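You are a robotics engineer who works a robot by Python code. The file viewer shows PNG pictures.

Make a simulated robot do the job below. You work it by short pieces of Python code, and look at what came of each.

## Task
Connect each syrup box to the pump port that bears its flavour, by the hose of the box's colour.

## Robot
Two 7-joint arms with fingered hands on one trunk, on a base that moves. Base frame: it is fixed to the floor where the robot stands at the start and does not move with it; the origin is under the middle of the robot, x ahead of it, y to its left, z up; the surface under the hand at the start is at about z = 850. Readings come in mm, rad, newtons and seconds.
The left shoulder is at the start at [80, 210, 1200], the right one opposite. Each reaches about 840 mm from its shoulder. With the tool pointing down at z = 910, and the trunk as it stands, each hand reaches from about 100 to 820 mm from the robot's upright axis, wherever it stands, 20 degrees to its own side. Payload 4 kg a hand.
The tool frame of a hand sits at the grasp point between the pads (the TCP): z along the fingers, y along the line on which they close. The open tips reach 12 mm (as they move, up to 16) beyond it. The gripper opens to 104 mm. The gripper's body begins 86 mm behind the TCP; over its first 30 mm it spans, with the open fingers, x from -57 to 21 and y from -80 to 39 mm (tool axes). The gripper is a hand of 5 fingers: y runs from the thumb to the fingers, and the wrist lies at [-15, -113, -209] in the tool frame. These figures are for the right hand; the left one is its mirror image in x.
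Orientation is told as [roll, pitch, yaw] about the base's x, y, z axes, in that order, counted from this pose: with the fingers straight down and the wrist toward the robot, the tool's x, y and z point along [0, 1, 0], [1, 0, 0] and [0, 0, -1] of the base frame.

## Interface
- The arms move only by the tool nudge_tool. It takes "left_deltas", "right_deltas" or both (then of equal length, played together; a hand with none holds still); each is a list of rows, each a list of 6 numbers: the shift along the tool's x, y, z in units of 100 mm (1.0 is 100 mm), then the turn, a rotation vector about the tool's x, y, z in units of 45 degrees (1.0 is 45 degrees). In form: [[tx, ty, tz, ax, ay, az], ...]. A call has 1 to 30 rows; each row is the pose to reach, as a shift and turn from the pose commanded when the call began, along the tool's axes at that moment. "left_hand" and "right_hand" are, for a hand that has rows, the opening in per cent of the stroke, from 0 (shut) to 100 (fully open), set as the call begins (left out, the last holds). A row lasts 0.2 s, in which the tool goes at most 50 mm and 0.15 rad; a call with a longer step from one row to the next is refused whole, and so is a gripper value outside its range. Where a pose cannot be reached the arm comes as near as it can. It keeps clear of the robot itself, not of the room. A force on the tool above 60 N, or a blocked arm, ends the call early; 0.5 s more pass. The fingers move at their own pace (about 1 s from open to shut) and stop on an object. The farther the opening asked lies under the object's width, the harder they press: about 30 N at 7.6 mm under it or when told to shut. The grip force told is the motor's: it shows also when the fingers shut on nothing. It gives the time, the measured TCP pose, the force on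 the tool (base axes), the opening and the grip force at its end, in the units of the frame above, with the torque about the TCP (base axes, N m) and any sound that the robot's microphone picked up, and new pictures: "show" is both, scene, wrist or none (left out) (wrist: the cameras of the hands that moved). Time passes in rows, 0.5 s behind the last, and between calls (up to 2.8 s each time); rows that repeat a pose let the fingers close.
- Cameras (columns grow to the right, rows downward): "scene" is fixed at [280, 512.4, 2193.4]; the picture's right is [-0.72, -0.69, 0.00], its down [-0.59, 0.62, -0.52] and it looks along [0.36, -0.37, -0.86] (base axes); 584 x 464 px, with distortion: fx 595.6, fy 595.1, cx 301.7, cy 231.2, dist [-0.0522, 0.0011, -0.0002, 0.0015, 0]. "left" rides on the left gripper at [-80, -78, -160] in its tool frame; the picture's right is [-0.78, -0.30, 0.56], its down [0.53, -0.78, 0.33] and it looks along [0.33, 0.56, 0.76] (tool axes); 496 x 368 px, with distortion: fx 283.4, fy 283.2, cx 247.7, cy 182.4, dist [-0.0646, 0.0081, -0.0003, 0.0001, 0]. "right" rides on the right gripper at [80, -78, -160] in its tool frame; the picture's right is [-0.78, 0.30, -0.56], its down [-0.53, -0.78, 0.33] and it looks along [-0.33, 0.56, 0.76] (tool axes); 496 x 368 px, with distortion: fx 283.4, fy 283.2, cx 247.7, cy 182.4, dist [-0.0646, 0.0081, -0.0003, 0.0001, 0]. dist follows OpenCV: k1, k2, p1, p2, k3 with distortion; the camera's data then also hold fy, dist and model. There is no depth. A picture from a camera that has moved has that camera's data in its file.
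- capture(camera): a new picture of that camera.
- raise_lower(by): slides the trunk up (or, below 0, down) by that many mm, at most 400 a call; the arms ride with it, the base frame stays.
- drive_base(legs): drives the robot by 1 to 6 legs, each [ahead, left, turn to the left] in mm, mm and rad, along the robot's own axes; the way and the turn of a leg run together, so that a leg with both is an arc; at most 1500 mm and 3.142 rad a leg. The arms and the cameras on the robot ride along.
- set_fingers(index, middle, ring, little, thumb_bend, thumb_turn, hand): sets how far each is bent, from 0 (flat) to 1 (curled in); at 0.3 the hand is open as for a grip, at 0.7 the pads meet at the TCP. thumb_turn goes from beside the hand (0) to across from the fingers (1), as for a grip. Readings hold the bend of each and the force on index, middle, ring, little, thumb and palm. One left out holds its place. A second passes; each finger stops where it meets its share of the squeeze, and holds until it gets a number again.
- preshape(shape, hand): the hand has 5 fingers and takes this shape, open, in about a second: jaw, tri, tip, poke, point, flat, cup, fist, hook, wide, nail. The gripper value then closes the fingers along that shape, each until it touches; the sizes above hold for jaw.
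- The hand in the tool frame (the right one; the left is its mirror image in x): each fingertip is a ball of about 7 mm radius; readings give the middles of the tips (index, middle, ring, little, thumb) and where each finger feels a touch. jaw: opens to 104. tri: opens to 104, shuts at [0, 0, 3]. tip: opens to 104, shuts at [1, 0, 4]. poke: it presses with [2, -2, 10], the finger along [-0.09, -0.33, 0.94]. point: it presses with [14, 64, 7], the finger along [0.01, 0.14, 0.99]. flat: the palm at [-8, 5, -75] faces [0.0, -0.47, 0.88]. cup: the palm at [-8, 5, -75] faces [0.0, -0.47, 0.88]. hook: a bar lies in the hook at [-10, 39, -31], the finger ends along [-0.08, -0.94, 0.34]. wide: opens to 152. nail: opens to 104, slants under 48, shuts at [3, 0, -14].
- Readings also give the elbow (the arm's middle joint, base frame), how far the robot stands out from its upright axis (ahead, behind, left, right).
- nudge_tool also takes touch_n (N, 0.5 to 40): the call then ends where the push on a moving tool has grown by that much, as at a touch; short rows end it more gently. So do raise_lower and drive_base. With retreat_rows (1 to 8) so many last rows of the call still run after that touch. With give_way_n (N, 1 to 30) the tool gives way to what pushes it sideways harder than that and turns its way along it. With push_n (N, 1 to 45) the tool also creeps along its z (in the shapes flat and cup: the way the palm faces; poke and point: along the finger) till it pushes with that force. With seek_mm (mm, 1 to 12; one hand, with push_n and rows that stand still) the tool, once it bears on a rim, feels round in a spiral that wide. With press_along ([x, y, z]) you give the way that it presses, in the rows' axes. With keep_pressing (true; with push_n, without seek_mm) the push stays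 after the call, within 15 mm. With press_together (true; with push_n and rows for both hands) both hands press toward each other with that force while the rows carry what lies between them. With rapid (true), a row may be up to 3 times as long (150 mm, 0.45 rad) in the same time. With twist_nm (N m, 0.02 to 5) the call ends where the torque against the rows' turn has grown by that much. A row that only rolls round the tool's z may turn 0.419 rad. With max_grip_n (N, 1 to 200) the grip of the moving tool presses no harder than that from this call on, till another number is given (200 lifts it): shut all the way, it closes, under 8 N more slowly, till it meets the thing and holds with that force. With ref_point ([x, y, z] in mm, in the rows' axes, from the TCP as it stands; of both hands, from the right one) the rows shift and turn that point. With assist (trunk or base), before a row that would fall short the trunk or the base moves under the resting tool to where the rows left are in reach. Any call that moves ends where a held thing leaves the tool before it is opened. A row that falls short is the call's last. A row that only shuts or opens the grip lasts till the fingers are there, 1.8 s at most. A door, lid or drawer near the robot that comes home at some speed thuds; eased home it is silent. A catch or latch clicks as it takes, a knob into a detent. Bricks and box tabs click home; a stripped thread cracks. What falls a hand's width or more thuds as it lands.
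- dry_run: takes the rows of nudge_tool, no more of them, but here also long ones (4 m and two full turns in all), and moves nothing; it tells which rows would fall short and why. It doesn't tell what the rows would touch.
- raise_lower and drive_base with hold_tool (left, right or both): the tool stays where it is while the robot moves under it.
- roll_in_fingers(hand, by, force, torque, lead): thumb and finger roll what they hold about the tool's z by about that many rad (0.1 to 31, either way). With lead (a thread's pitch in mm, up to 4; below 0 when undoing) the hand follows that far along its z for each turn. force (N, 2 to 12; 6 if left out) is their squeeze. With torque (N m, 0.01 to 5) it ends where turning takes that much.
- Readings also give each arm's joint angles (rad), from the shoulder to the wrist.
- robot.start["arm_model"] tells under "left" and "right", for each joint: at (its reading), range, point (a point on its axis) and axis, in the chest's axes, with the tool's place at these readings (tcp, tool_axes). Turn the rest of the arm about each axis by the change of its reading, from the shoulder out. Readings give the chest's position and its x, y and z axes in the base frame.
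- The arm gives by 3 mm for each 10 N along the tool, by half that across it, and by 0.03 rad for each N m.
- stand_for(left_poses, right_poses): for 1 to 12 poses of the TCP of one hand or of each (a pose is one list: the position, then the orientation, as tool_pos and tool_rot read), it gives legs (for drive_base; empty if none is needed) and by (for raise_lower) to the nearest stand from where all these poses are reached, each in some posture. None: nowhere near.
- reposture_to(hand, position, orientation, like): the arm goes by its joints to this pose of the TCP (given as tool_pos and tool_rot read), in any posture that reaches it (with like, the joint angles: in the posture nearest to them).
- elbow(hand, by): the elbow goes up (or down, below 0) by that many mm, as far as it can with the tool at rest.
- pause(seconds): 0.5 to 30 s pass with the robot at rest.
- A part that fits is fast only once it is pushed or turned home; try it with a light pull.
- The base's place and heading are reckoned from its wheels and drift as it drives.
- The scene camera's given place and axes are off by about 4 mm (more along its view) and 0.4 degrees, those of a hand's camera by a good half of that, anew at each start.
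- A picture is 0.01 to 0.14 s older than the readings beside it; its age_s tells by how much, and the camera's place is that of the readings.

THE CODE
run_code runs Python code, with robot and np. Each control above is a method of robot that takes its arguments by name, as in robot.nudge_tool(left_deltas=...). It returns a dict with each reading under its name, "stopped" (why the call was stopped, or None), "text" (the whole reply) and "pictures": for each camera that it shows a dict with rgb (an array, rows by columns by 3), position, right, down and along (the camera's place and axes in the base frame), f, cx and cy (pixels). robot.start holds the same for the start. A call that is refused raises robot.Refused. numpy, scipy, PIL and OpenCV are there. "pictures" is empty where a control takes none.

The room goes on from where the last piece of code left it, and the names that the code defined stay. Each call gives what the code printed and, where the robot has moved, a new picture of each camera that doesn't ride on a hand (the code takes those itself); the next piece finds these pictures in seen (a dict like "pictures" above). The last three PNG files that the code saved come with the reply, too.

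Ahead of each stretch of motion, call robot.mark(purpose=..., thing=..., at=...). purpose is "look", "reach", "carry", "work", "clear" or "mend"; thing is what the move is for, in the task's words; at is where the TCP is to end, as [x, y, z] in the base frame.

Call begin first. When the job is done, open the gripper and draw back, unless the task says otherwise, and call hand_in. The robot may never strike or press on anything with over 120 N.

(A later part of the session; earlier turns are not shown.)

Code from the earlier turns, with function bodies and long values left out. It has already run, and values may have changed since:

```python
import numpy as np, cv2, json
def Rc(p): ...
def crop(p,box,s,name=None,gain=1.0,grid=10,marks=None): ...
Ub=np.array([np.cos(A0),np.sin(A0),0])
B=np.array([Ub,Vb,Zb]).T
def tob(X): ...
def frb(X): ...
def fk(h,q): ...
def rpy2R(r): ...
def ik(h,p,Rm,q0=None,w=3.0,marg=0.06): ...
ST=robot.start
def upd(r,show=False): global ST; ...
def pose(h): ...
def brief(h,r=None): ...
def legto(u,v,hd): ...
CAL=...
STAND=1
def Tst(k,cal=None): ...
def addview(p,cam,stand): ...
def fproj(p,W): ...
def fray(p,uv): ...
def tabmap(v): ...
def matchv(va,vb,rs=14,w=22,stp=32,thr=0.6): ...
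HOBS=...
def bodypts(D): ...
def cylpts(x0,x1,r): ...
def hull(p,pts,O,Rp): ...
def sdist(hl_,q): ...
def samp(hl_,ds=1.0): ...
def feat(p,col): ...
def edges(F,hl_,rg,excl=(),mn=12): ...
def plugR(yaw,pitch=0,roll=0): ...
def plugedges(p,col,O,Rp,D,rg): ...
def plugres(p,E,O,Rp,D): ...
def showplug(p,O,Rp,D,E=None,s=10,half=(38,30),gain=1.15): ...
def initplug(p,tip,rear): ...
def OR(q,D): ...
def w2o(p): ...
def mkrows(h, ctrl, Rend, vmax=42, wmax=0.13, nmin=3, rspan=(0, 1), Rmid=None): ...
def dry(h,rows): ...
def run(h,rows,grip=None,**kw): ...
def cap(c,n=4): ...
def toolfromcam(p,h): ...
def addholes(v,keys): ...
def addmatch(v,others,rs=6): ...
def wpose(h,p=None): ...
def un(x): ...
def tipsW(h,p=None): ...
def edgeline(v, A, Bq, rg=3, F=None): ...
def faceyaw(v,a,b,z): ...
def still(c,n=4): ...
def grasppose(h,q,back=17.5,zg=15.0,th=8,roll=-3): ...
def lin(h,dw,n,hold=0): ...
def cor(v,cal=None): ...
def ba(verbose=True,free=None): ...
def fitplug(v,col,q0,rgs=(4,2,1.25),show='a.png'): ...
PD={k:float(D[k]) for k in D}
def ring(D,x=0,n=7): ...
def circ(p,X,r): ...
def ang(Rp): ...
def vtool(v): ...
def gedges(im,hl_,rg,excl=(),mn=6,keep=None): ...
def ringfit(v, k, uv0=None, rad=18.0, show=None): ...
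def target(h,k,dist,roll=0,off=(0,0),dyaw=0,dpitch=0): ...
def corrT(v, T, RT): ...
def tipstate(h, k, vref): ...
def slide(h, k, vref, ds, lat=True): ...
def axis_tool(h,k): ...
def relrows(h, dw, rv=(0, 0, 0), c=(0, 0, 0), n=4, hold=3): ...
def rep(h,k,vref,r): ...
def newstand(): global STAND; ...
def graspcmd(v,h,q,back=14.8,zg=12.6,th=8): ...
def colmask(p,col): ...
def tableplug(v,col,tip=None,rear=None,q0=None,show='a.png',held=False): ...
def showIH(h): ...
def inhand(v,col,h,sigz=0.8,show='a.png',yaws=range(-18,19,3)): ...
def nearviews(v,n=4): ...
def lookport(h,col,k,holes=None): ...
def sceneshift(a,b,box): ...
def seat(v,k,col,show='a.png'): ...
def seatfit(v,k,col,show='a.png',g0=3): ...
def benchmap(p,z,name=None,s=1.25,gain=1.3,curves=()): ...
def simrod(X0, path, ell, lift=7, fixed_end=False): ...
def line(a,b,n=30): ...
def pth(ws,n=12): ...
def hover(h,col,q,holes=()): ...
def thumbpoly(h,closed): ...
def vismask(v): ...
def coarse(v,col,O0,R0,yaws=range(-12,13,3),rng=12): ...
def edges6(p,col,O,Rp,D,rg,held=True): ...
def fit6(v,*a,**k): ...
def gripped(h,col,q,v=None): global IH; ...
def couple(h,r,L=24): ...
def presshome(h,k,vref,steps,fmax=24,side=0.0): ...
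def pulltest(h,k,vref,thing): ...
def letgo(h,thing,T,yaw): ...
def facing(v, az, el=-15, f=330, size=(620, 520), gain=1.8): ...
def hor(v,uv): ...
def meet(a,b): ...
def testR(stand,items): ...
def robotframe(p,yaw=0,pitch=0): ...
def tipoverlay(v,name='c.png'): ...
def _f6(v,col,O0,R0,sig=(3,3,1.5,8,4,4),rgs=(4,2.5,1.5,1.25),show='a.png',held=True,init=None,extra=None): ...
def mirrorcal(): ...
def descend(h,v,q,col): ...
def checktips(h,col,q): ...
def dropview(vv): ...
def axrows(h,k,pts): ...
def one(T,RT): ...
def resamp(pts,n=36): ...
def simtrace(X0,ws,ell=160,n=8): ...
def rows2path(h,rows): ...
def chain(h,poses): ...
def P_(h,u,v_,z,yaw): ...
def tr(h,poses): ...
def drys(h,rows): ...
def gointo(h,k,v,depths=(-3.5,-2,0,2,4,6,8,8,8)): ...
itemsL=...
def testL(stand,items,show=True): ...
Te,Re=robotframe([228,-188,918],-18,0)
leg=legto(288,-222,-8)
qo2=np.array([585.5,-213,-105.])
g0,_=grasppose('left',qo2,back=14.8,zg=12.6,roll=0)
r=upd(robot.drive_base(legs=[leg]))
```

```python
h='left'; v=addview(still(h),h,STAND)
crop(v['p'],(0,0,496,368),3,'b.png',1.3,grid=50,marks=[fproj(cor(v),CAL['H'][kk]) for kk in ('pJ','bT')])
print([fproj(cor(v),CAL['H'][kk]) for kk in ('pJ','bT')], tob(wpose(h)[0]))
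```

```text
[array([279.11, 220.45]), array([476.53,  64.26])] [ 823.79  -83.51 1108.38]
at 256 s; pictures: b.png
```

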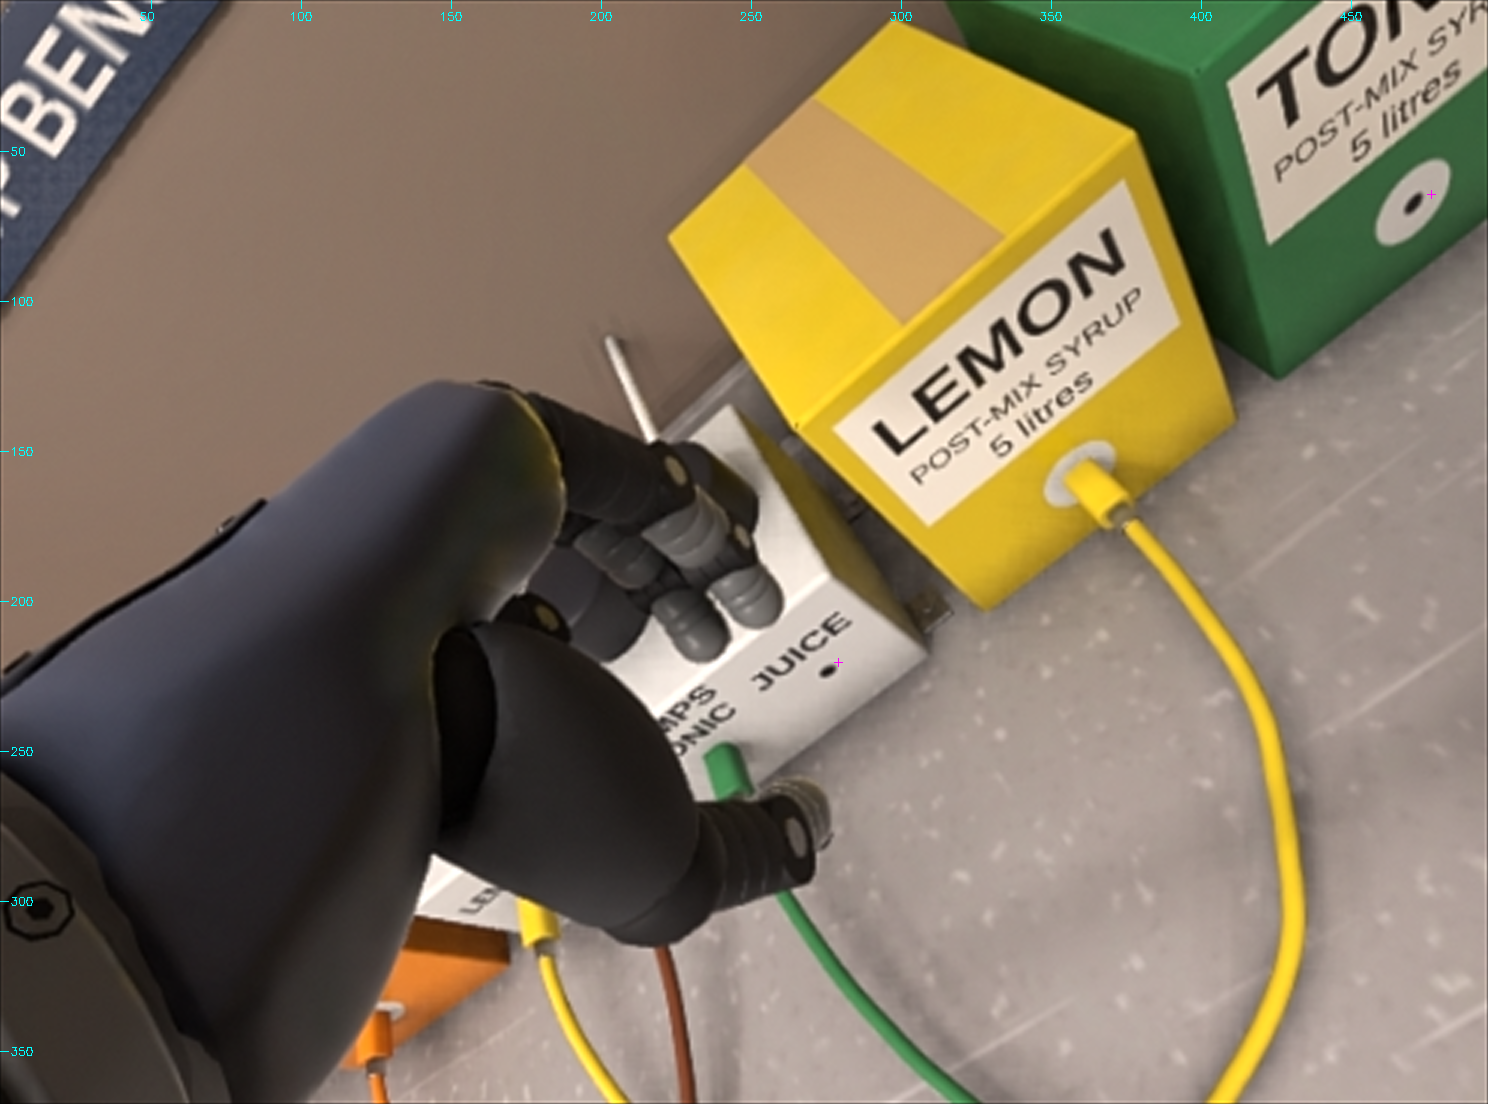

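```python
for kk,px in (('pJ',(275.5,223.3)),('bT',(471,67.3))): HOBS.append((v['i'],kk,ringfit(v,kk,px,rad=4.6)))
ba(False); addmatch(v,nearviews(v),rs=10); ba(); print(CAL['drift'][STAND],CAL['dv'][v['i']],{kk:tob(CAL['H'][kk]).round(1).tolist() for kk in ('pJ','bT')})
print([(fproj(cor(v),CAL['H'][kk]),uh) for i,kk,uh in HOBS[-2:]])
col='o';k='pJ'
g,Rg=graspcmd(v,h,qo2); tp,Rt=wpose(h)
rowsL=mkrows(h,[(tp+g)/2+[0,0,10],g+[0,0,80],g+[0,0,32]],Rg,rspan=(0,0.85),vmax=36); last=np.array(rowsL[-1]); dn=np.r_[Rt.T@np.array([0,0,-32.])/100,0,0,0]
drys(h,rowsL+[(last+dn*f).tolist() for f in (.5,1)])
tpr,Rtr=wpose('right'); print('right at',tob(tpr),ST['right_joint angles'])
for c,end,yaw_,pit in (([[235,-195,900]],[205,-180,885],-15,0),([[200,-200,900],[150,-200,860]],[130,-200,680],-10,0),([[190,-215,900],[150,-215,860]],[150,-215,700],0,-25)):
    Te,Re=robotframe(end,yaw_,pit); rows=mkrows('right',[robotframe(x)[0] for x in c]+[Te],Re,vmax=30); print(tob(Te),end=' '); drys('right',rows)
```

```text
ring r 4.22 res 0.04
ring r 4.4 res 0.03
match [(0, 50, 75, 0.34), (49, 50, 55, 0.35), (38, 50, 72, 0.32), (0, 51, 38, 0.17), (3, 51, 28, 0.12), (5, 51, 12, 0.11), (8, 51, 14, 0.13), (6, 51, 13, 0.11)]
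holes [(36, 'pL', 0.18), (39, 'pT', 0.1), (39, 'pJ', 0.08), (42, 'pT', 0.08), (46, 'bJ', 0.07), (49, 'bJ', 0.02), (51, 'pJ', 0.16), (51, 'bT', 0.13)]
scene [ -0.05  -1.88  -1.96  -1.29  -2.33 -10.59]
left [ 0.18  0.09  3.03 -4.32  6.34 -1.74]
right [-1.08  1.06  3.37 -1.48 -4.23 -3.29]
zt 850.7092144793326
drift [ 7.54 -3.22  9.83] dv {47: [0.2, -0.7, 0.2, -0.3, 0.7, 0.9], 48: [0.1, 0.2, 0.8, 0.2, -1.3, 0.9], 49: [-0.5, -0.7, -1.1, -0.7, 0.7, -1.5], 50: [-0.1, -0.0, 0.3, -1.0, 0.4, -0.3], 51: [0.1, -0.0, 0.1, 0.5, 0.5, -0.0]}
{'bC': [971.1, 525.0, 900.5], 'bJ': [956.7, 342.6, 900.7], 'bL': [964.4, -196.4, 900.5], 'bT': [970.2, -381.1, 900.4], 'pL': [959.1, 185.3, 900.3], 'pC': [960.1, 110.4, 900.4], 'pT': [961.1, 35.6, 900.5], 'pJ': [962.2, -39.2, 900.5]}
[ 7.54 -3.22  9.83] [ 0.07 -0.03  0.05  0.46  0.5  -0.03] {'pJ': [962.2, -39.2, 900.5], 'bT': [970.2, -381.1, 900.4]}
[(array([275.68, 223.22]), array([275.53, 223.29])), (array([470.79,  67.33]), array([470.71,  67.43]))]
14 every row is in reach
right at [ 535.   -465.75  933.33] [0.012, -0.773, -0.168, 2.522, -0.394, -1.164, 0.457]
[ 480.91 -430.81  885.  ] 5 every row is in reach
[ 404.09 -441.97  680.  ] 13 every row is in reach
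[ 422.22 -459.19  700.  ] 12 right hand would fall short: row 1, 3 (row 1: the arm would meet the robot's body; short by 11.0 mm and 0.017 rad; another posture of the arm reaches the last pose; with assist the robot looks for a place from which the rows are in reach)
at 256 s; pictures: scene
```

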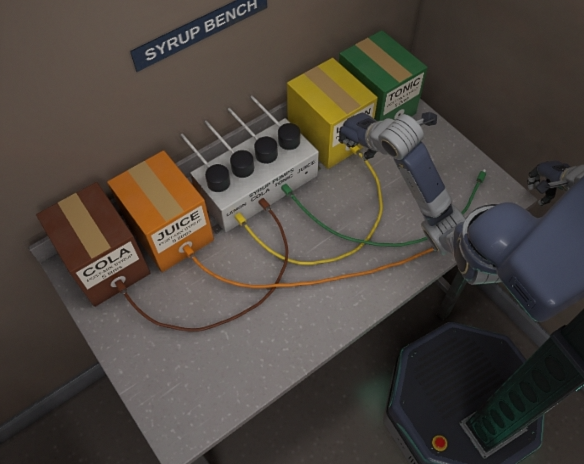

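```python
Te,Re=robotframe([128,-200,690],-10,0)
rowsR=mkrows('right',[robotframe(x)[0] for x in ([195,-200,905],[140,-200,865])]+[Te],Re,vmax=30,nmin=14)
rowsL=mkrows(h,[(tp+g)/2+[0,0,10],g+[0,0,80],g+[0,0,32]],Rg,rspan=(0,0.85),vmax=36,nmin=len(rowsR))
for r_ in rowsR: print(tob(tpr+Rtr@np.array(r_[:3])*100).round(),end=' ')
d=robot.dry_run(left_deltas=rowsL,right_deltas=rowsR); print(len(rowsL),len(rowsR),d['text'].split('\n')[0])
if 'every row is in reach' in d['text']:
    robot.mark(purpose='reach',thing='orange hose right plug',at=w2o(g).round().tolist())
    r=upd(robot.nudge_tool(left_deltas=rowsL,right_deltas=rowsR,left_hand=34)); brief('left',r); brief('right',r); print(r['stopped'],[l for l in r['text'].split('\n') if not l.startswith(('left_','right_','time','trunk tr','robot x','chest'))])
```

```text
[ 526. -464.  930.] [ 510. -460.  921.] [ 489. -456.  909.] [ 470. -452.  893.] [ 454. -449.  875.] [ 441. -447.  854.] [ 430. -445.  832.] [ 422. -444.  809.] [ 415. -443.  785.] [ 410. -443.  761.] [ 407. -442.  736.] [ 404. -442.  713.] [ 403. -442.  698.] [ 402. -442.  690.] 14 14 right hand would fall short: row 1, 2 (row 1: the arm would meet the robot's body; short by 9.0 mm and 0.0 rad; another posture of the arm reaches the last pose; with assist the robot looks for a place from which the rows are in reach)
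at 256 s; pictures: scene
```

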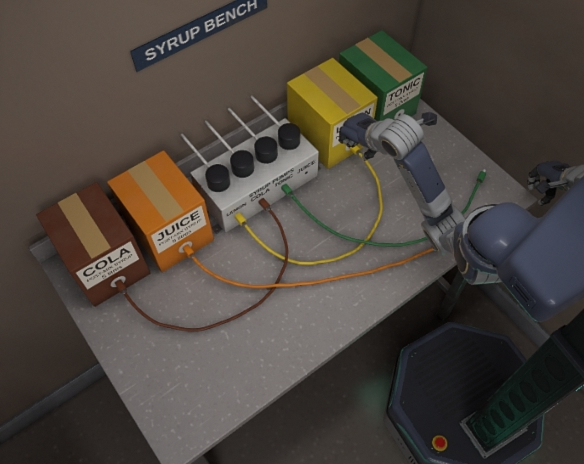

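```python
d=robot.dry_run(right_deltas=[[0,0,0,0,0,0]]); print(d['text']); pr=robot.capture(camera='right')['pictures']['right']; tpo,Rto=toolfromcam(pr,'right'); print((np.array(ST['right_fingertips'])@Rto.T+tpo).round(1).tolist())
for c in (([225,-205,890],[140,-200,875]),([235,-208,885],[130,-200,885]),([245,-210,885],[125,-200,890])):
    rowsR=mkrows('right',[robotframe(x)[0] for x in c]+[Te],Re,vmax=30,nmin=14)
    print([tob(tpr+Rtr@np.array(r_[:3])*100)[[0,2]].round().tolist() for r_ in rowsR]); drys('right',rowsR)
```

```text
every row is in reach
right fingertips at the last pose, as now bent (base frame): [[469.0, -552.0, 930.0], [459.0, -566.0, 930.0], [423.0, -561.0, 989.0], [416.0, -569.0, 996.0], [423.0, -530.0, 931.0]]
[[469.7, -551.0, 929.1], [459.7, -563.8, 928.5], [424.9, -559.0, 987.9], [416.6, -567.0, 995.2], [423.1, -527.0, 929.9]]
[[529.0, 927.0], [515.0, 915.0], [496.0, 900.0], [478.0, 884.0], [461.0, 867.0], [447.0, 848.0], [434.0, 827.0], [425.0, 805.0], [417.0, 782.0], [411.0, 759.0], [407.0, 735.0], [404.0, 713.0], [403.0, 698.0], [402.0, 690.0]]
14 every row is in reach
[[530.0, 926.0], [516.0, 913.0], [497.0, 898.0], [478.0, 884.0], [460.0, 868.0], [444.0, 849.0], [431.0, 829.0], [421.0, 807.0], [413.0, 784.0], [408.0, 760.0], [405.0, 736.0], [403.0, 713.0], [402.0, 698.0], [402.0, 690.0]]
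14 every row is in reach
[[531.0, 925.0], [518.0, 912.0], [498.0, 897.0], [478.0, 883.0], [460.0, 868.0], [444.0, 850.0], [430.0, 829.0], [420.0, 807.0], [412.0, 784.0], [407.0, 760.0], [404.0, 736.0], [402.0, 713.0], [402.0, 698.0], [402.0, 690.0]]
14 every row is in reach
at 256 s; pictures: scene
```

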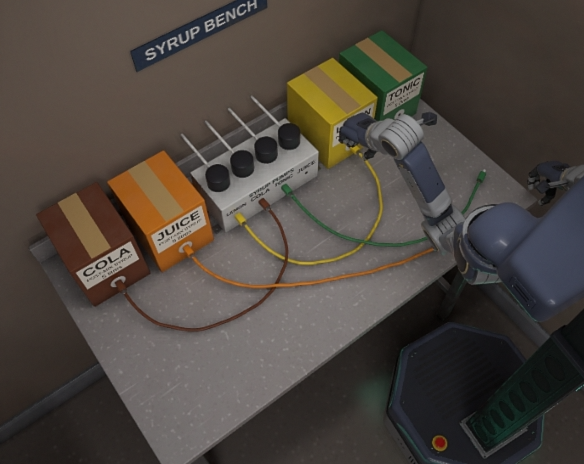

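```python
d=robot.dry_run(left_deltas=rowsL,right_deltas=rowsR); print(len(rowsL),len(rowsR),d['text'].split('\n')[0])
if 'every row is in reach' in d['text']:
    robot.mark(purpose='reach',thing='orange hose right plug',at=w2o(g).round().tolist())
    r=upd(robot.nudge_tool(left_deltas=rowsL,right_deltas=rowsR,left_hand=34)); brief('left',r); brief('right',r); print(r['stopped'],[l for l in r['text'].split('\n') if not l.startswith(('left_','right_','time','trunk tr','robot x','chest'))])
```

```text
14 14 every row is in reach
STOPPED: stopped in row 7 (right hand): the arm was blocked (forearm on something outside); the commanded pose is now the measured one
left t 258.0 pos [ 704.9 -247.2 1035.5] bench [ 735.12 -132.6  1035.5 ] rot [-0.027, -0.105, -0.32] F [ 0.69 -0.5   1.1 ] gap 36.1 grip 0.0
   q [-0.712, 0.298, 0.599, 2.269, -0.171, -1.754, -0.054] elbow [437.95 -86.22 983.  ] ff [0.0, 0.0, 0.0, 0.0, 0.0, 0.0]
   tips [[-7.9, 24.0, 3.9], [7.9, 23.3, 4.1], [25.4, -6.6, -54.8], [35.7, -8.0, -62.5], [0.7, -26.3, 3.6]]
right t 258.0 pos [ 370.  -521.9  866.1] bench [ 447.89 -456.81  866.1 ] rot [0.002, 0.0, -0.551] F [-0.08 -0.11 -0.7 ] gap 34.9 grip 0.1
   q [-0.805, -1.157, -0.106, 2.342, -0.81, -1.018, 1.482] elbow [ 126.57 -621.4  1169.9 ] ff [0.0, 0.0, 0.0, 0.0, 0.0, 0.0]
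   tips [[8.5, 25.1, 4.3], [-7.7, 24.5, 5.0], [-24.5, -6.4, -54.5], [-35.9, -8.3, -61.7], [0.7, -26.7, 3.3]]
stopped in row 7 (right hand): the arm was blocked (forearm on something outside); the commanded pose is now the measured one ["left joints allow a turn about the tool's z of: [4.189, -3.665]", "right joints allow a turn about the tool's z of: [1.571, 0.0]", 'the right forearm leant on something, up to 40 N', 'stands out: [485.0, 270.0, 300.0, 487.0]', 'stops so far: 1', 'stopped in row 7 (right hand): the arm was blocked (forearm on something outside); the commanded pose is now the measured one']
at 258 s; pictures: scene
```

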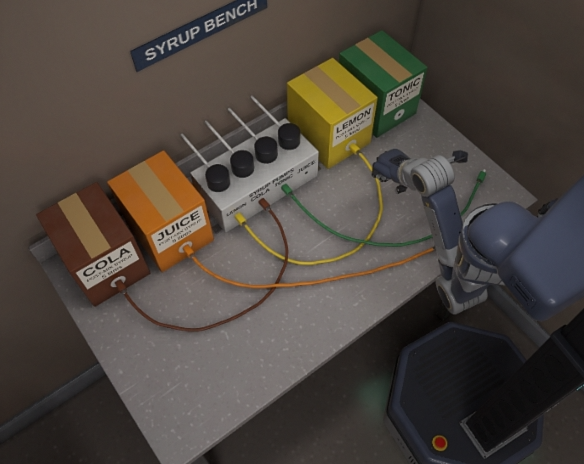

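```python
def armpts(hh,q):
    C=np.array(ST['chest position']); A=np.array(ST['chest axes']).T; Rz,t=Tst(STAND); tcp,Rr,pts=fk(hh,q); f=lambda p:tob(Rz@(C+A@p)+t)
    return f(pts[1]),f(pts[3]),f(pts[5]),f(tcp),B.T@Rz@A@Rr
q0=np.array(ST['right_joint angles']); print([x.round() for x in armpts('right',q0)[:4]])
Rr_=rpy2R([0,0,np.radians(-10)])
for end,s0 in (([130,-200,700],[-0.25,-0.9,-0.1,1.8,-0.3,-0.5,0.5]),([150,-200,720],[-0.25,-0.9,-0.1,1.8,-0.3,-0.5,0.5]),([150,-190,650],[-0.3,-0.7,-0.1,1.5,-0.4,-0.4,0.7])):
    qT,e,_=ik('right',np.array(end)-[0,0,1269.],Rr_,np.array(s0),marg=0.05); print(end,qT,e)
    for f in np.linspace(0,1,7):
        sh,el,wr,tc,Rb=armpts('right',q0+(qT-q0)*f); far=max((tc+Rb@np.array(p))[0] for p in ([8,32,8],[15,62,-55],[-45,40,-86],[20,45,-110]))
        print('   elbow',el.round(),'wrist',wr.round(),'tcp',tc.round(),'front u',round(far))
```

```text
[array([ 353., -445., 1272.]), array([ 136., -626., 1169.]), array([ 343., -429., 1076.]), array([ 455., -458.,  867.])]
[130, -200, 700] [ 0.17 -1.03 -0.01  1.7  -0.42 -0.04  0.42] 0.06497437090656635
   elbow [ 136. -626. 1169.] wrist [ 343. -429. 1076.] tcp [ 455. -458.  867.] front u 518
   elbow [ 112. -587. 1163.] wrist [ 341. -431. 1046.] tcp [ 440. -455.  830.] front u 507
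   elbow [  94. -545. 1156.] wrist [ 336. -434. 1016.] tcp [ 428. -450.  797.] front u 497
   elbow [  84. -501. 1150.] wrist [ 328. -436.  988.] tcp [ 419. -446.  768.] front u 488
   elbow [  81. -456. 1144.] wrist [ 318. -435.  961.] tcp [ 413. -442.  742.] front u 481
   elbow [  86. -412. 1139.] wrist [ 307. -431.  936.] tcp [ 409. -440.  720.] front u 475
   elbow [  98. -369. 1133.] wrist [ 294. -423.  912.] tcp [ 407. -442.  702.] front u 470
[150, -200, 720] [ 0.13 -1.02 -0.03  1.79 -0.44 -0.14  0.47] 0.057544762393028484
   elbow [ 136. -626. 1169.] wrist [ 343. -429. 1076.] tcp [ 455. -458.  867.] front u 518
   elbow [ 113. -589. 1163.] wrist [ 342. -430. 1050.] tcp [ 443. -454.  835.] front u 509
   elbow [  95. -549. 1156.] wrist [ 339. -432. 1025.] tcp [ 434. -450.  807.] front u 502
   elbow [  85. -507. 1150.] wrist [ 335. -433. 1000.] tcp [ 428. -445.  781.] front u 497
   elbow [  81. -464. 1144.] wrist [ 329. -432.  976.] tcp [ 425. -442.  758.] front u 493
   elbow [  85. -421. 1138.] wrist [ 322. -430.  953.] tcp [ 425. -441.  739.] front u 491
   elbow [  95. -381. 1132.] wrist [ 314. -426.  931.] tcp [ 427. -444.  722.] front u 490
[150, -190, 650] [ 0.26 -0.86 -0.05  1.49 -0.58  0.01  0.51] 0.0900514835631972
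   elbow [ 136. -626. 1169.] wrist [ 343. -429. 1076.] tcp [ 455. -458.  867.] front u 518
   elbow [ 112. -582. 1155.] wrist [ 342. -429. 1036.] tcp [ 444. -454.  822.] front u 510
   elbow [  98. -535. 1141.] wrist [ 339. -429.  998.] tcp [ 435. -449.  780.] front u 503
   elbow [  92. -488. 1128.] wrist [ 335. -429.  961.] tcp [ 429. -444.  742.] front u 498
   elbow [  96. -441. 1115.] wrist [ 329. -427.  926.] tcp [ 426. -439.  708.] front u 494
   elbow [ 109. -397. 1103.] wrist [ 322. -423.  892.] tcp [ 425. -435.  678.] front u 492
   elbow [ 129. -357. 1091.] wrist [ 315. -416.  862.] tcp [ 428. -434.  652.] front u 491
at 258 s; pictures: none, as the robot has not moved
```

```python
end=[135,-200,680]; qT,e,_=ik('right',np.array(end)-[0,0,1269.],Rr_,np.array([-0.1,-0.9,-0.05,1.7,-0.4,-0.2,0.5]),marg=0.05); print(qT,e,[x.round() for x in armpts('right',qT)[:4]])
Te,Re=robotframe(end,-10,0); pos=w2o(Te).round(1).tolist(); ori=[0,0,float(ST['robot x, y, heading'][2]+np.radians(-10))]
robot.mark(purpose='mend',thing='right elbow away from the wall, hand to rest at the side',at=pos)
r=upd(robot.reposture_to(hand='right',position=pos,orientation=ori,like=qT.round(3).tolist())); brief('right',r); print(r['stopped'],[l for l in r['text'].split('\n') if not l.startswith(('left_','right_','time','trunk tr','robot x','chest'))])
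```

```text
[ 0.19 -0.96 -0.01  1.62 -0.46 -0.02  0.45] 0.038023646807709775 [array([ 353., -445., 1272.]), array([ 107., -368., 1116.]), array([ 299., -424.,  892.]), array([ 412., -442.,  682.])]
right t 260.3 pos [ 324.8 -498.8  679.6] bench [ 399.6  -441.15  679.6 ] rot [0.0, 0.003, -0.458] F [-0.33  0.15  0.3 ] gap 34.9 grip 0.0
   q [0.183, -0.97, -0.005, 1.611, -0.609, 0.005, 0.6] elbow [  99.67 -361.79 1114.5 ] ff [0.0, 0.1, 0.1, 0.0, 0.0, 0.0]
   tips [[8.5, 25.1, 4.3], [-7.7, 24.5, 5.0], [-24.5, -6.4, -54.5], [-35.9, -8.3, -61.7], [0.7, -26.7, 3.3]]
None ['stands out: [484.0, 270.0, 301.0, 285.0]', 'stops so far: 1']
at 260 s; pictures: scene
```

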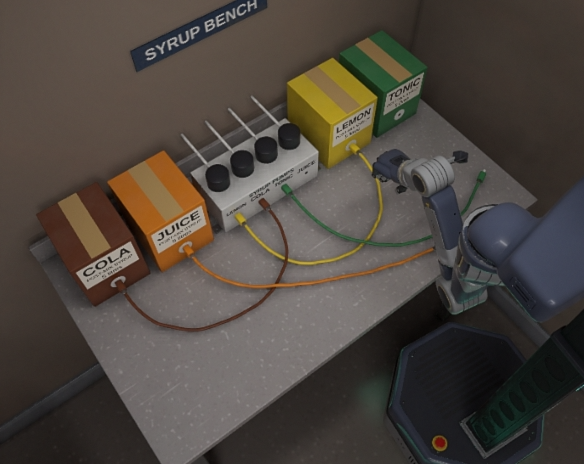

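```python
tp,Rt=wpose(h)
rowsL=mkrows(h,[g+[40,10,95],g+[0,0,70],g+[0,0,32]],Rg,rspan=(0,0.85),vmax=32)
if drys(h,rowsL):
    robot.mark(purpose='reach',thing='orange hose right plug',at=w2o(g).round().tolist()); r=run(h,rowsL,grip=34)
```

```text
10 every row is in reach
left t 263.4 pos [ 545.5 -291.7  895.6] bench [ 584.77 -201.75  895.6 ] rot [-0.137, -0.004, -0.433] F [ 0.77 -0.38  0.  ] gap 36.1 grip 0.0
   q [-1.018, -0.48, 0.19, 2.271, -0.255, -1.229, 0.789] elbow [ 331.12  113.5  1013.2 ] ff [0.0, 0.0, 0.0, 0.0, 0.0, 0.1]
   tips [[-7.9, 24.0, 3.9], [7.9, 23.3, 4.1], [25.4, -6.6, -54.8], [35.7, -8.0, -62.5], [0.7, -26.3, 3.6]]
   MSG ["left joints allow a turn about the tool's z of: [1.745, -0.873]", 'stops so far: 1']
at 263 s; pictures: scene
```

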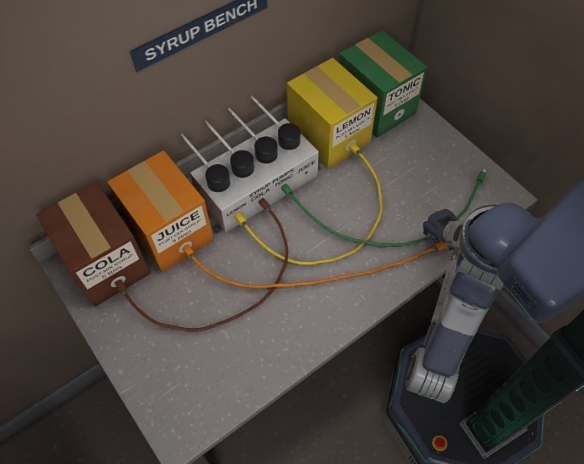

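```python
v,qo2=hover(h,col,qo2)
```

```text
dv [-0.12  0.28 -0.85 -2.36  1.03 -1.58]
fit6 d [ 0.26 -0.87  0.08 -3.12  0.34 -1.14] n [67, 38, 14] res 0.13
plug [ 586.93 -209.31 -104.12] z 9.1 [ 0.34 -1.14]
at 263 s; pictures: b.png, a.png
```

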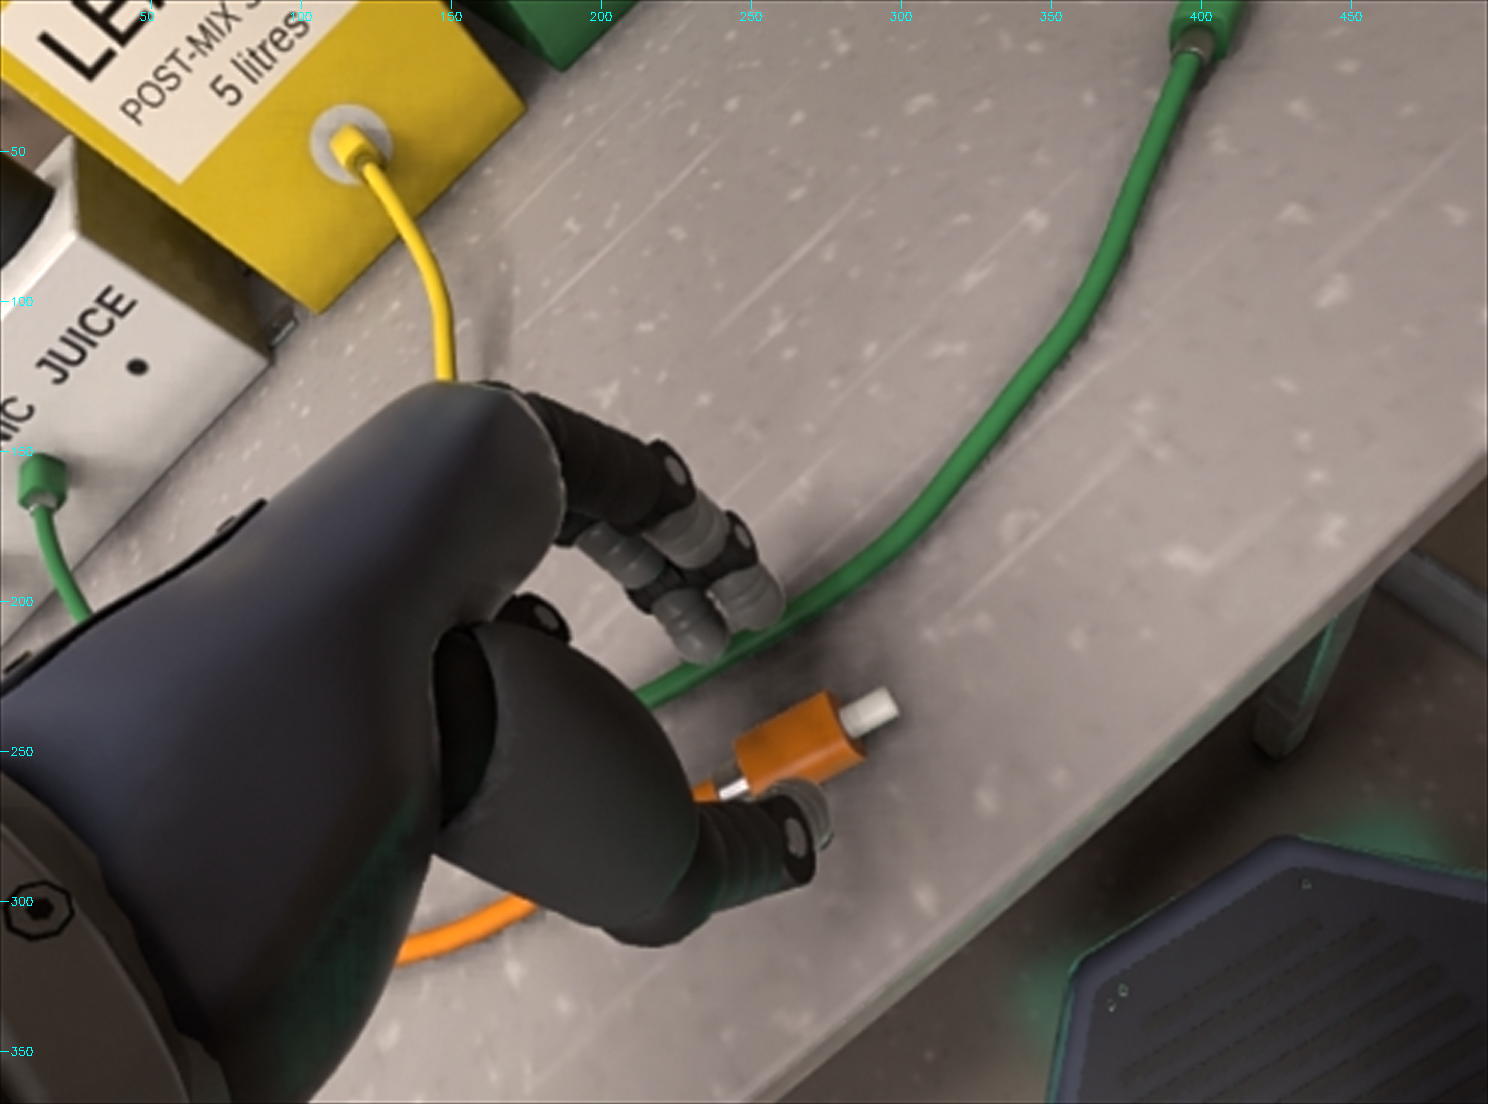

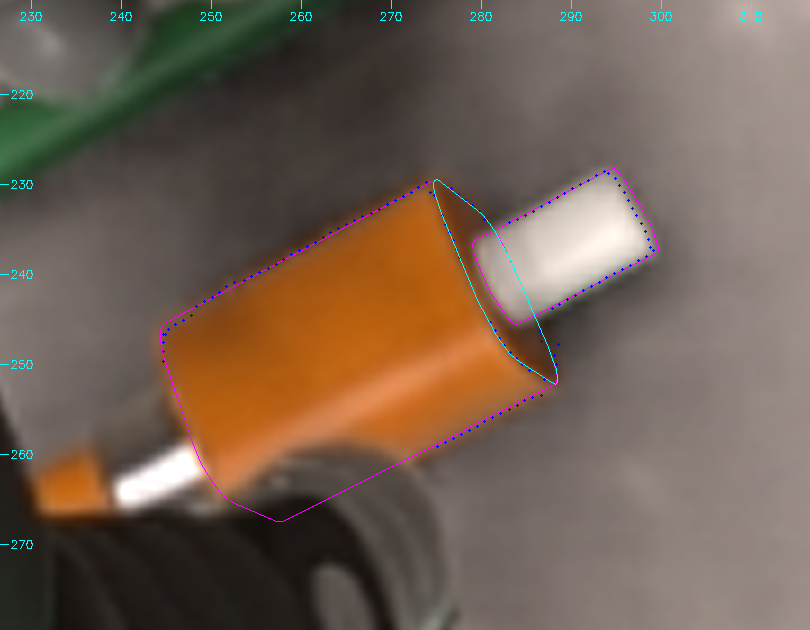

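```python
uh=ringfit(v,'pJ',rad=4.6); print(fproj(cor(v),CAL['H']['pJ']),uh); HOBS.append((v['i'],'pJ',uh)); ba(False); print(CAL['dv'][v['i']],CAL['drift'][STAND],tob(CAL['H']['pJ']))
qo2=tableplug(v,col,q0=qo2,show=None); O,Rp=OR(qo2,PD)
def onplane(p,px,z):
    d=np.array(fray(p,[px]))[0]; d=d if abs(np.linalg.norm(d)-1)<1e-3 and False else d; return d
```

```text
ring r 4.39 res 0.02
[ 45.46 121.84] [ 45.34 121.92]
[-0.11  0.28 -0.85 -2.37  1.04 -1.59] [ 7.36 -1.96  7.69] [962.18 -39.17 900.56]
fit6 d [ 0.    0.    0.08  0.01  0.36 -1.14] n [66, 38, 14] res 0.13
plug [ 586.93 -209.32 -104.12] z 9.1 [ 0.36 -1.14]
at 263 s; pictures: none, as the robot has not moved
```

```python
def onplane(p,px,ax,val):
    d=fray(p,px)@Rc(p).T; X=p['position']+d*((val-p['position'][ax])/d[:,ax])[:,None]; return X[0] if np.ndim(px)==1 else X
gap_=(onplane(cor(v),[(275,196),(253,212),(222,228)],2,CAL['zt']+3.5)-O)@Rp; print(gap_.round(1))
g,Rg=graspcmd(v,h,qo2,back=15.4,zg=12.9)
rows=mkrows(h,[g+[0,0,22],g+[0,0,10],g],Rg,vmax=12,wmax=0.1,rspan=(0,0.6))
if np.abs(gap_[:,1]).min()>32 and drys(h,rows): r=run(h,rows,grip=27); print(r.get(h+'_touch'),'err',tob(wpose(h)[0]-g))
```

```text
[[  8.8  40.3  -5.5]
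 [-14.5  37.2  -5.5]
 [-46.6  38.3  -5.5]]
5 every row is in reach
left t 264.8 pos [ 546.7 -284.2  862.3] bench [ 584.77 -194.16  862.3 ] rot [-0.137, -0.006, -0.411] F [ 0.74 -0.19  3.6 ] gap 28.3 grip 0.2
   q [-0.993, -0.536, 0.162, 2.182, -0.291, -1.096, 0.86] elbow [ 320.4   127.28 1023.8 ] ff [0.1, 3.0, 0.0, 0.0, 0.0, 0.1]
   tips [[-8.5, 21.5, 3.9], [9.0, 20.5, 3.3], [25.4, -6.6, -54.8], [35.7, -8.0, -62.5], [-0.6, -21.1, 2.7]]
   MSG ["left joints allow a turn about the tool's z of: [1.92, -1.047]", 'stops so far: 1']
[None, [13.1, 19.0, 11.0], None, None, None] err [ 1.37  0.34 -1.3 ]
at 265 s; pictures: scene
```

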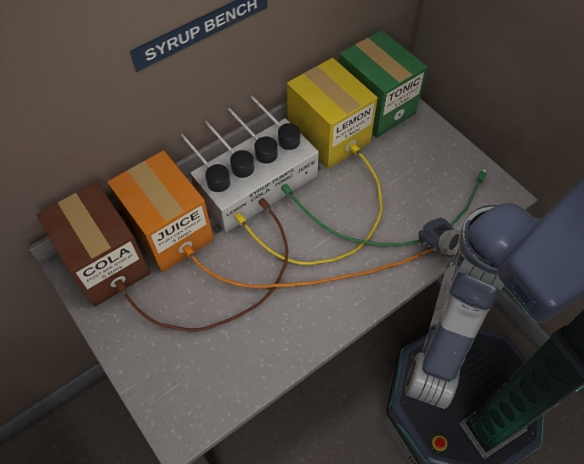

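```python
v,qo2,rel=checktips(h,col,qo2)
```

```text
fit6 d [ 0.17 -0.41  0.81  0.84  0.9  -1.39] n [108, 45, 17] res 0.15
plug [ 586.49 -209.38 -103.28] z 9.8 [ 0.9  -1.39]
tips in plug frame [[-6.7, 22.0, 1.2], [-24.2, 21.2, -0.6], [-15.2, -20.5, 1.1]] tcp [-15.9   0.6   3.8]
at 265 s; pictures: a.png
```

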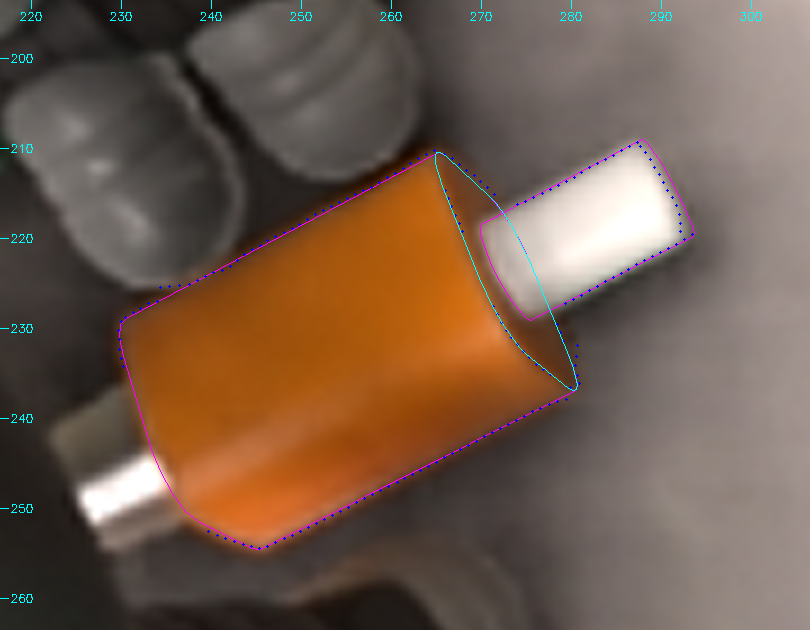

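```python
ax=plugR(qo2[2])[:,0]
r=run(h,lin(h,0.7*ax+[0,0,1.7],1,hold=6),grip=10.2)
```

```text
left t 266.7 pos [ 545.5 -285.   863.8] bench [ 583.71 -195.14  863.8 ] rot [-0.137, -0.004, -0.411] F [0.02 0.51 0.2 ] gap 14.5 grip 14.5
   q [-0.993, -0.532, 0.161, 2.185, -0.29, -1.103, 0.857] elbow [ 324.3   125.07 1023.2 ] ff [5.9, 6.6, 0.0, 0.1, 12.5, 0.1]
   tips [[-7.9, 14.4, 3.0], [9.9, 13.8, 4.0], [24.7, -6.5, -65.1], [36.2, -5.8, -70.1], [0.2, -13.4, 2.4]]
   MSG ["left joints allow a turn about the tool's z of: [1.745, -1.047]", 'stops so far: 1']
at 267 s; pictures: scene
```

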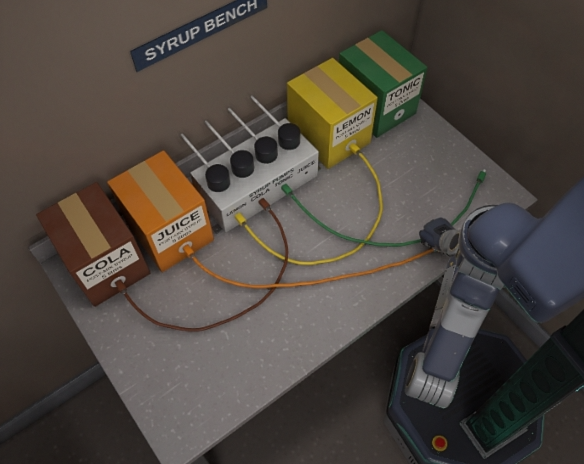

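```python
v=gripped(h,col,qo2)
T,RT=corrT(v,*target(h,k,56,0)); tp,Rt=wpose(h)
rows=mkrows(h,[tp+[0,0,80],frb([660,-150,950]),frb([770,-70,950]),T-45*Ub+[0,0,8],T],RT,rspan=(0.15,0.95),vmax=28,wmax=0.135); drys(h,rows)
print(rows2path(h,rows).round().tolist())
T2,RT2=corrT(v,*target(h,k,-23,0)); tr(h,[(T,RT),(T2,RT2)]);
```

```text
dv [-0.2  -0.2   1.07  0.3  -0.07 -0.14]
fit6 d [-0.14 -0.48  0.17  0.56 -0.   -0.21] n [79, 44, 19] res 0.14
in hand: front [-14.14  -0.09   6.53] yaw to thumb -1.2 lean 8.1
touch in plug [[-5.6, 8.7, 3.1], [-22.9, 9.5, -0.2], [-14.7, -8.7, 1.8]]
18 every row is in reach
[[587.0, -209.0, -103.0, 869.0], [592.0, -205.0, -103.0, 889.0], [607.0, -196.0, -101.0, 910.0], [628.0, -183.0, -93.0, 922.0], [650.0, -170.0, -86.0, 929.0], [671.0, -158.0, -78.0, 933.0], [691.0, -145.0, -71.0, 934.0], [712.0, -132.0, -63.0, 935.0], [732.0, -120.0, -56.0, 934.0], [751.0, -107.0, -48.0, 932.0], [771.0, -95.0, -40.0, 930.0], [790.0, -84.0, -33.0, 926.0], [809.0, -72.0, -25.0, 922.0], [829.0, -62.0, -18.0, 918.0], [848.0, -52.0, -10.0, 912.0], [869.0, -44.0, -3.0, 906.0], [885.0, -40.0, 1.0, 901.0], [893.0, -40.0, 1.0, 899.0]]
every row is in reach
at 267 s; pictures: scene, a.png
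```

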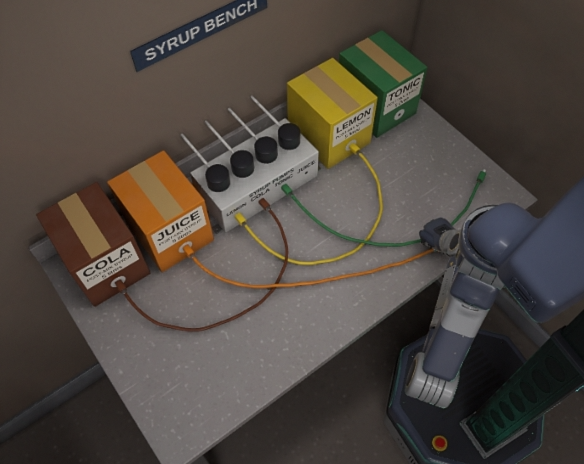

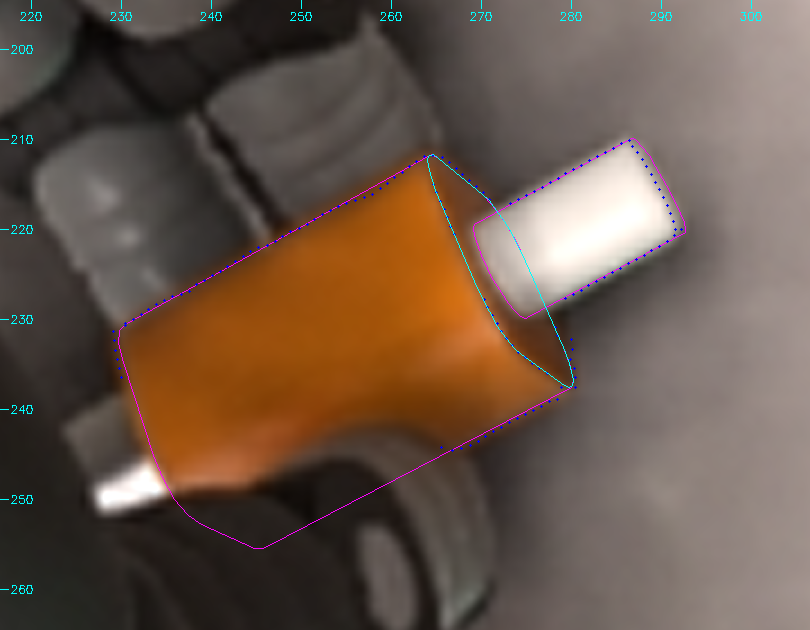

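```python
robot.mark(purpose='carry',thing='orange hose plug to the juice pump port',at=w2o(T).round().tolist()); r=run(h,rows)
```

```text
left t 271.5 pos [ 856.9 -183.1  904.1] bench [875.07 -45.27 904.1 ] rot [-0.142, -0.009, 1.387] F [ 0.76  0.93 -0.7 ] gap 13.4 grip 11.5
   q [-0.497, 0.691, 0.572, 1.183, -1.025, -1.658, 1.581] elbow [ 538.79 -137.92 1026.5 ] ff [4.4, 6.4, 0.0, 0.0, 10.9, 0.0]
   tips [[-8.5, 13.9, 4.3], [8.7, 12.8, 3.6], [25.4, -3.3, -65.2], [37.3, -4.9, -69.5], [-0.4, -13.6, 3.8]]
   MSG ["left joints allow a turn about the tool's z of: [4.712, -1.571]", 'stops so far: 1']
at 271 s; pictures: scene
```

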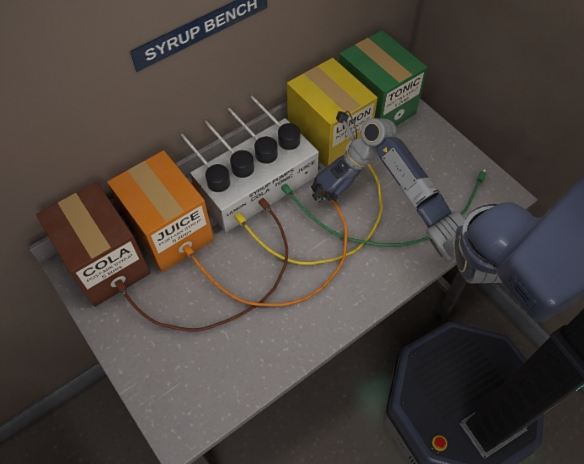

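```python
v,IH2=lookport(h,col,k,holes=['pJ']); print(IH2)
```

```text
ring r 4.83 res 0.1
pJ hole pred [364.56 172.23] seen [364.38 172.32]
dv [0.19 0.13 0.98 0.43 0.37 1.39] hole [962.11 -39.19 900.51]
fit6 d [ 0.5  -0.01  0.33  0.75 -0.66  0.13] n [78, 37, 18] res 0.1
plug angles [ 1.06 -0.86  0.29] tip [-53.8   -0.43  -0.21]
(array([-14.68,  -0.09,   6.27]), array([[-0.99,  0.03, -0.13],
       [ 0.03,  1.  ,  0.  ],
       [ 0.13, -0.  , -0.99]]))
at 271 s; pictures: b.png, a.png
```

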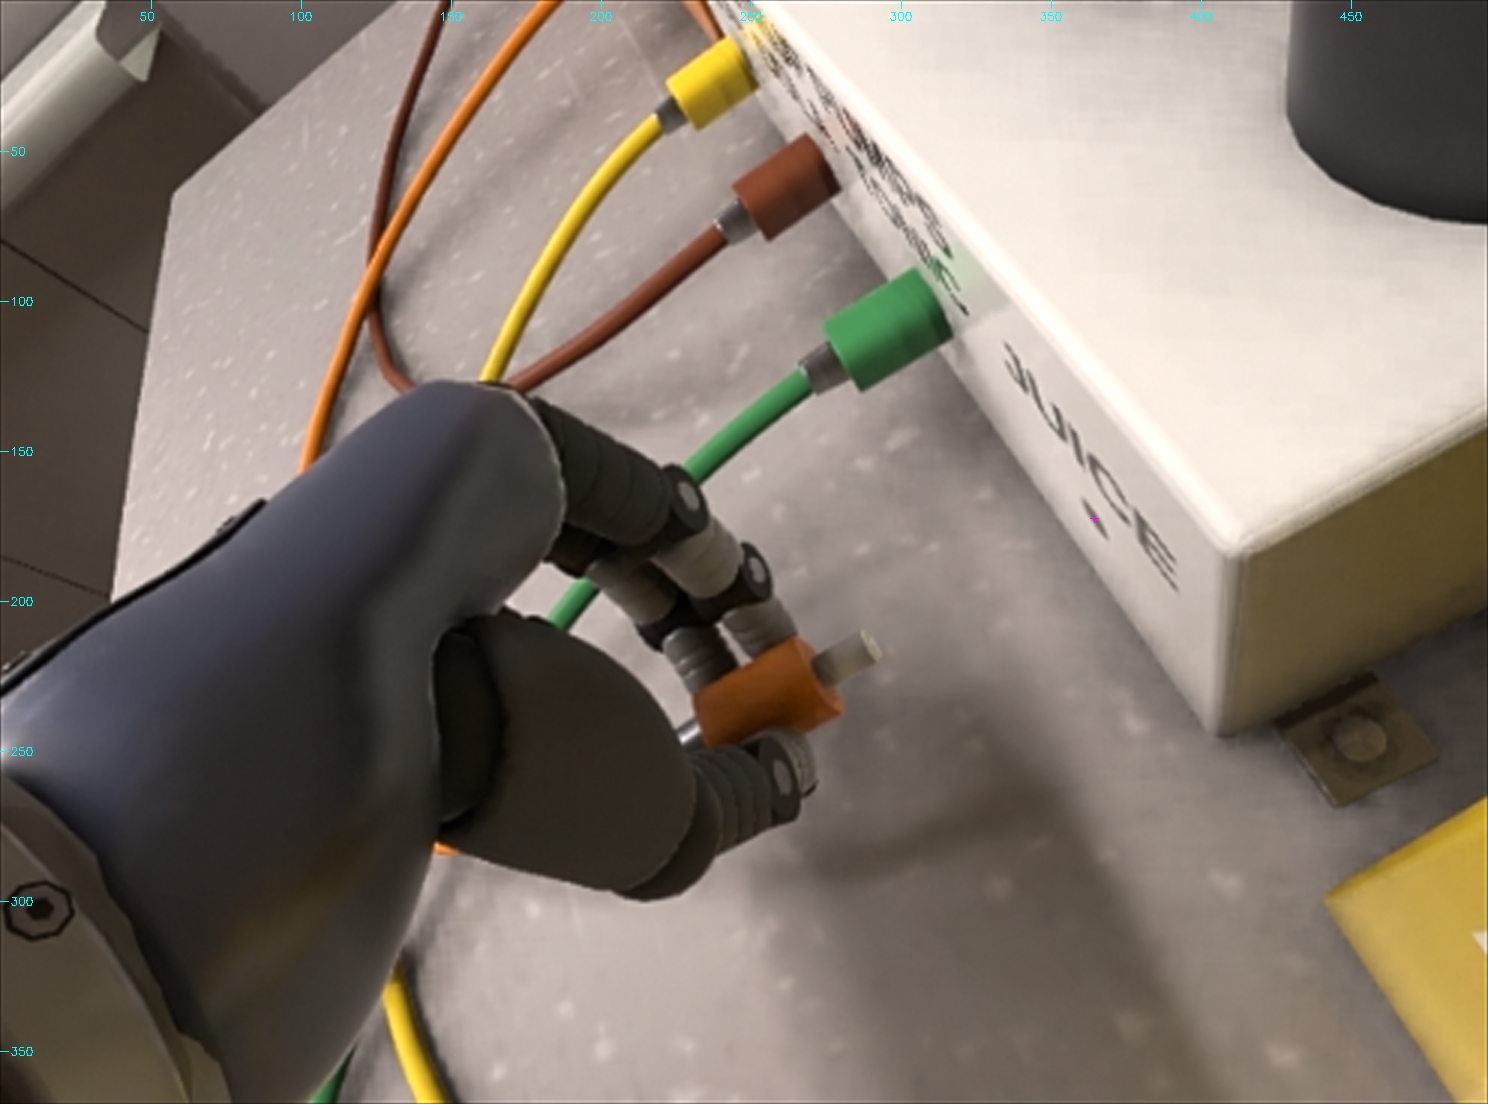

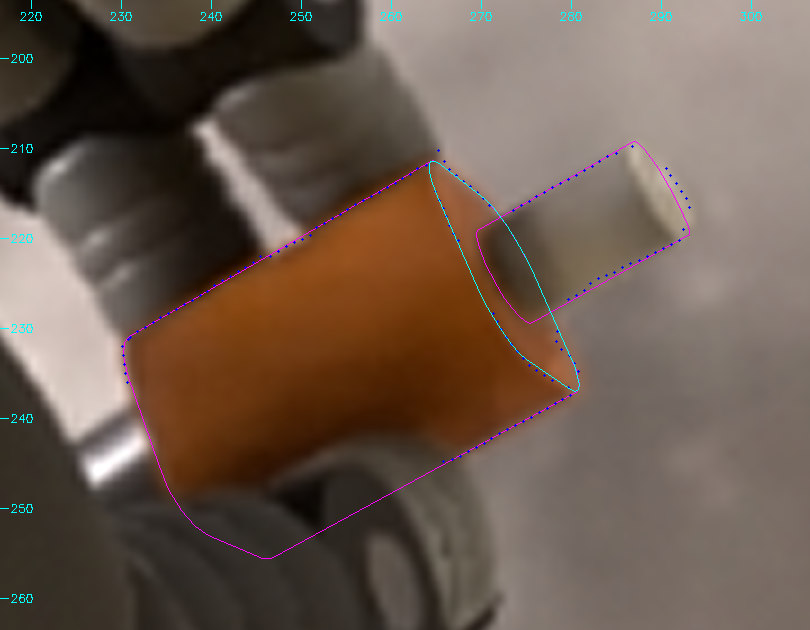

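```python
IH=IH2
rows,T=gointo(h,k,v)
robot.mark(purpose='work',thing='orange plug into the juice pump port',at=w2o(T+18*Ub).round().tolist())
if drys(h,rows): r=run(h,rows); rep(h,k,v,r)
```

```text
15 every row is in reach
left t 274.6 pos [ 915.7 -190.3  904.7] bench [934.27 -43.08 904.7 ] rot [-0.122, -0.01, 1.388] F [-4.7   0.87  0.6 ] gap 13.6 grip 11.8
   q [-0.351, 0.892, 0.538, 0.833, -1.07, -1.569, 1.655] elbow [ 590.61 -138.33 1066.7 ] ff [4.4, 7.1, 0.1, 0.1, 11.0, 0.1]
   tips [[-9.2, 13.4, 3.8], [8.7, 12.8, 3.6], [25.4, -3.3, -65.2], [37.3, -4.9, -69.5], [-0.6, -14.4, 3.1]]
   MSG ["left joints allow a turn about the tool's z of: [3.491, -0.698]", 'stops so far: 1']
   touch [[-9.2, 8.9, 4.0], [7.8, 9.5, 3.3], [-0.6, -8.6, 3.2]] Fmean [-3.54  0.46  0.21] M [ 0.02 -0.02  0.02] tip [ 4.2  2.  -0.5]
at 275 s; pictures: scene
```

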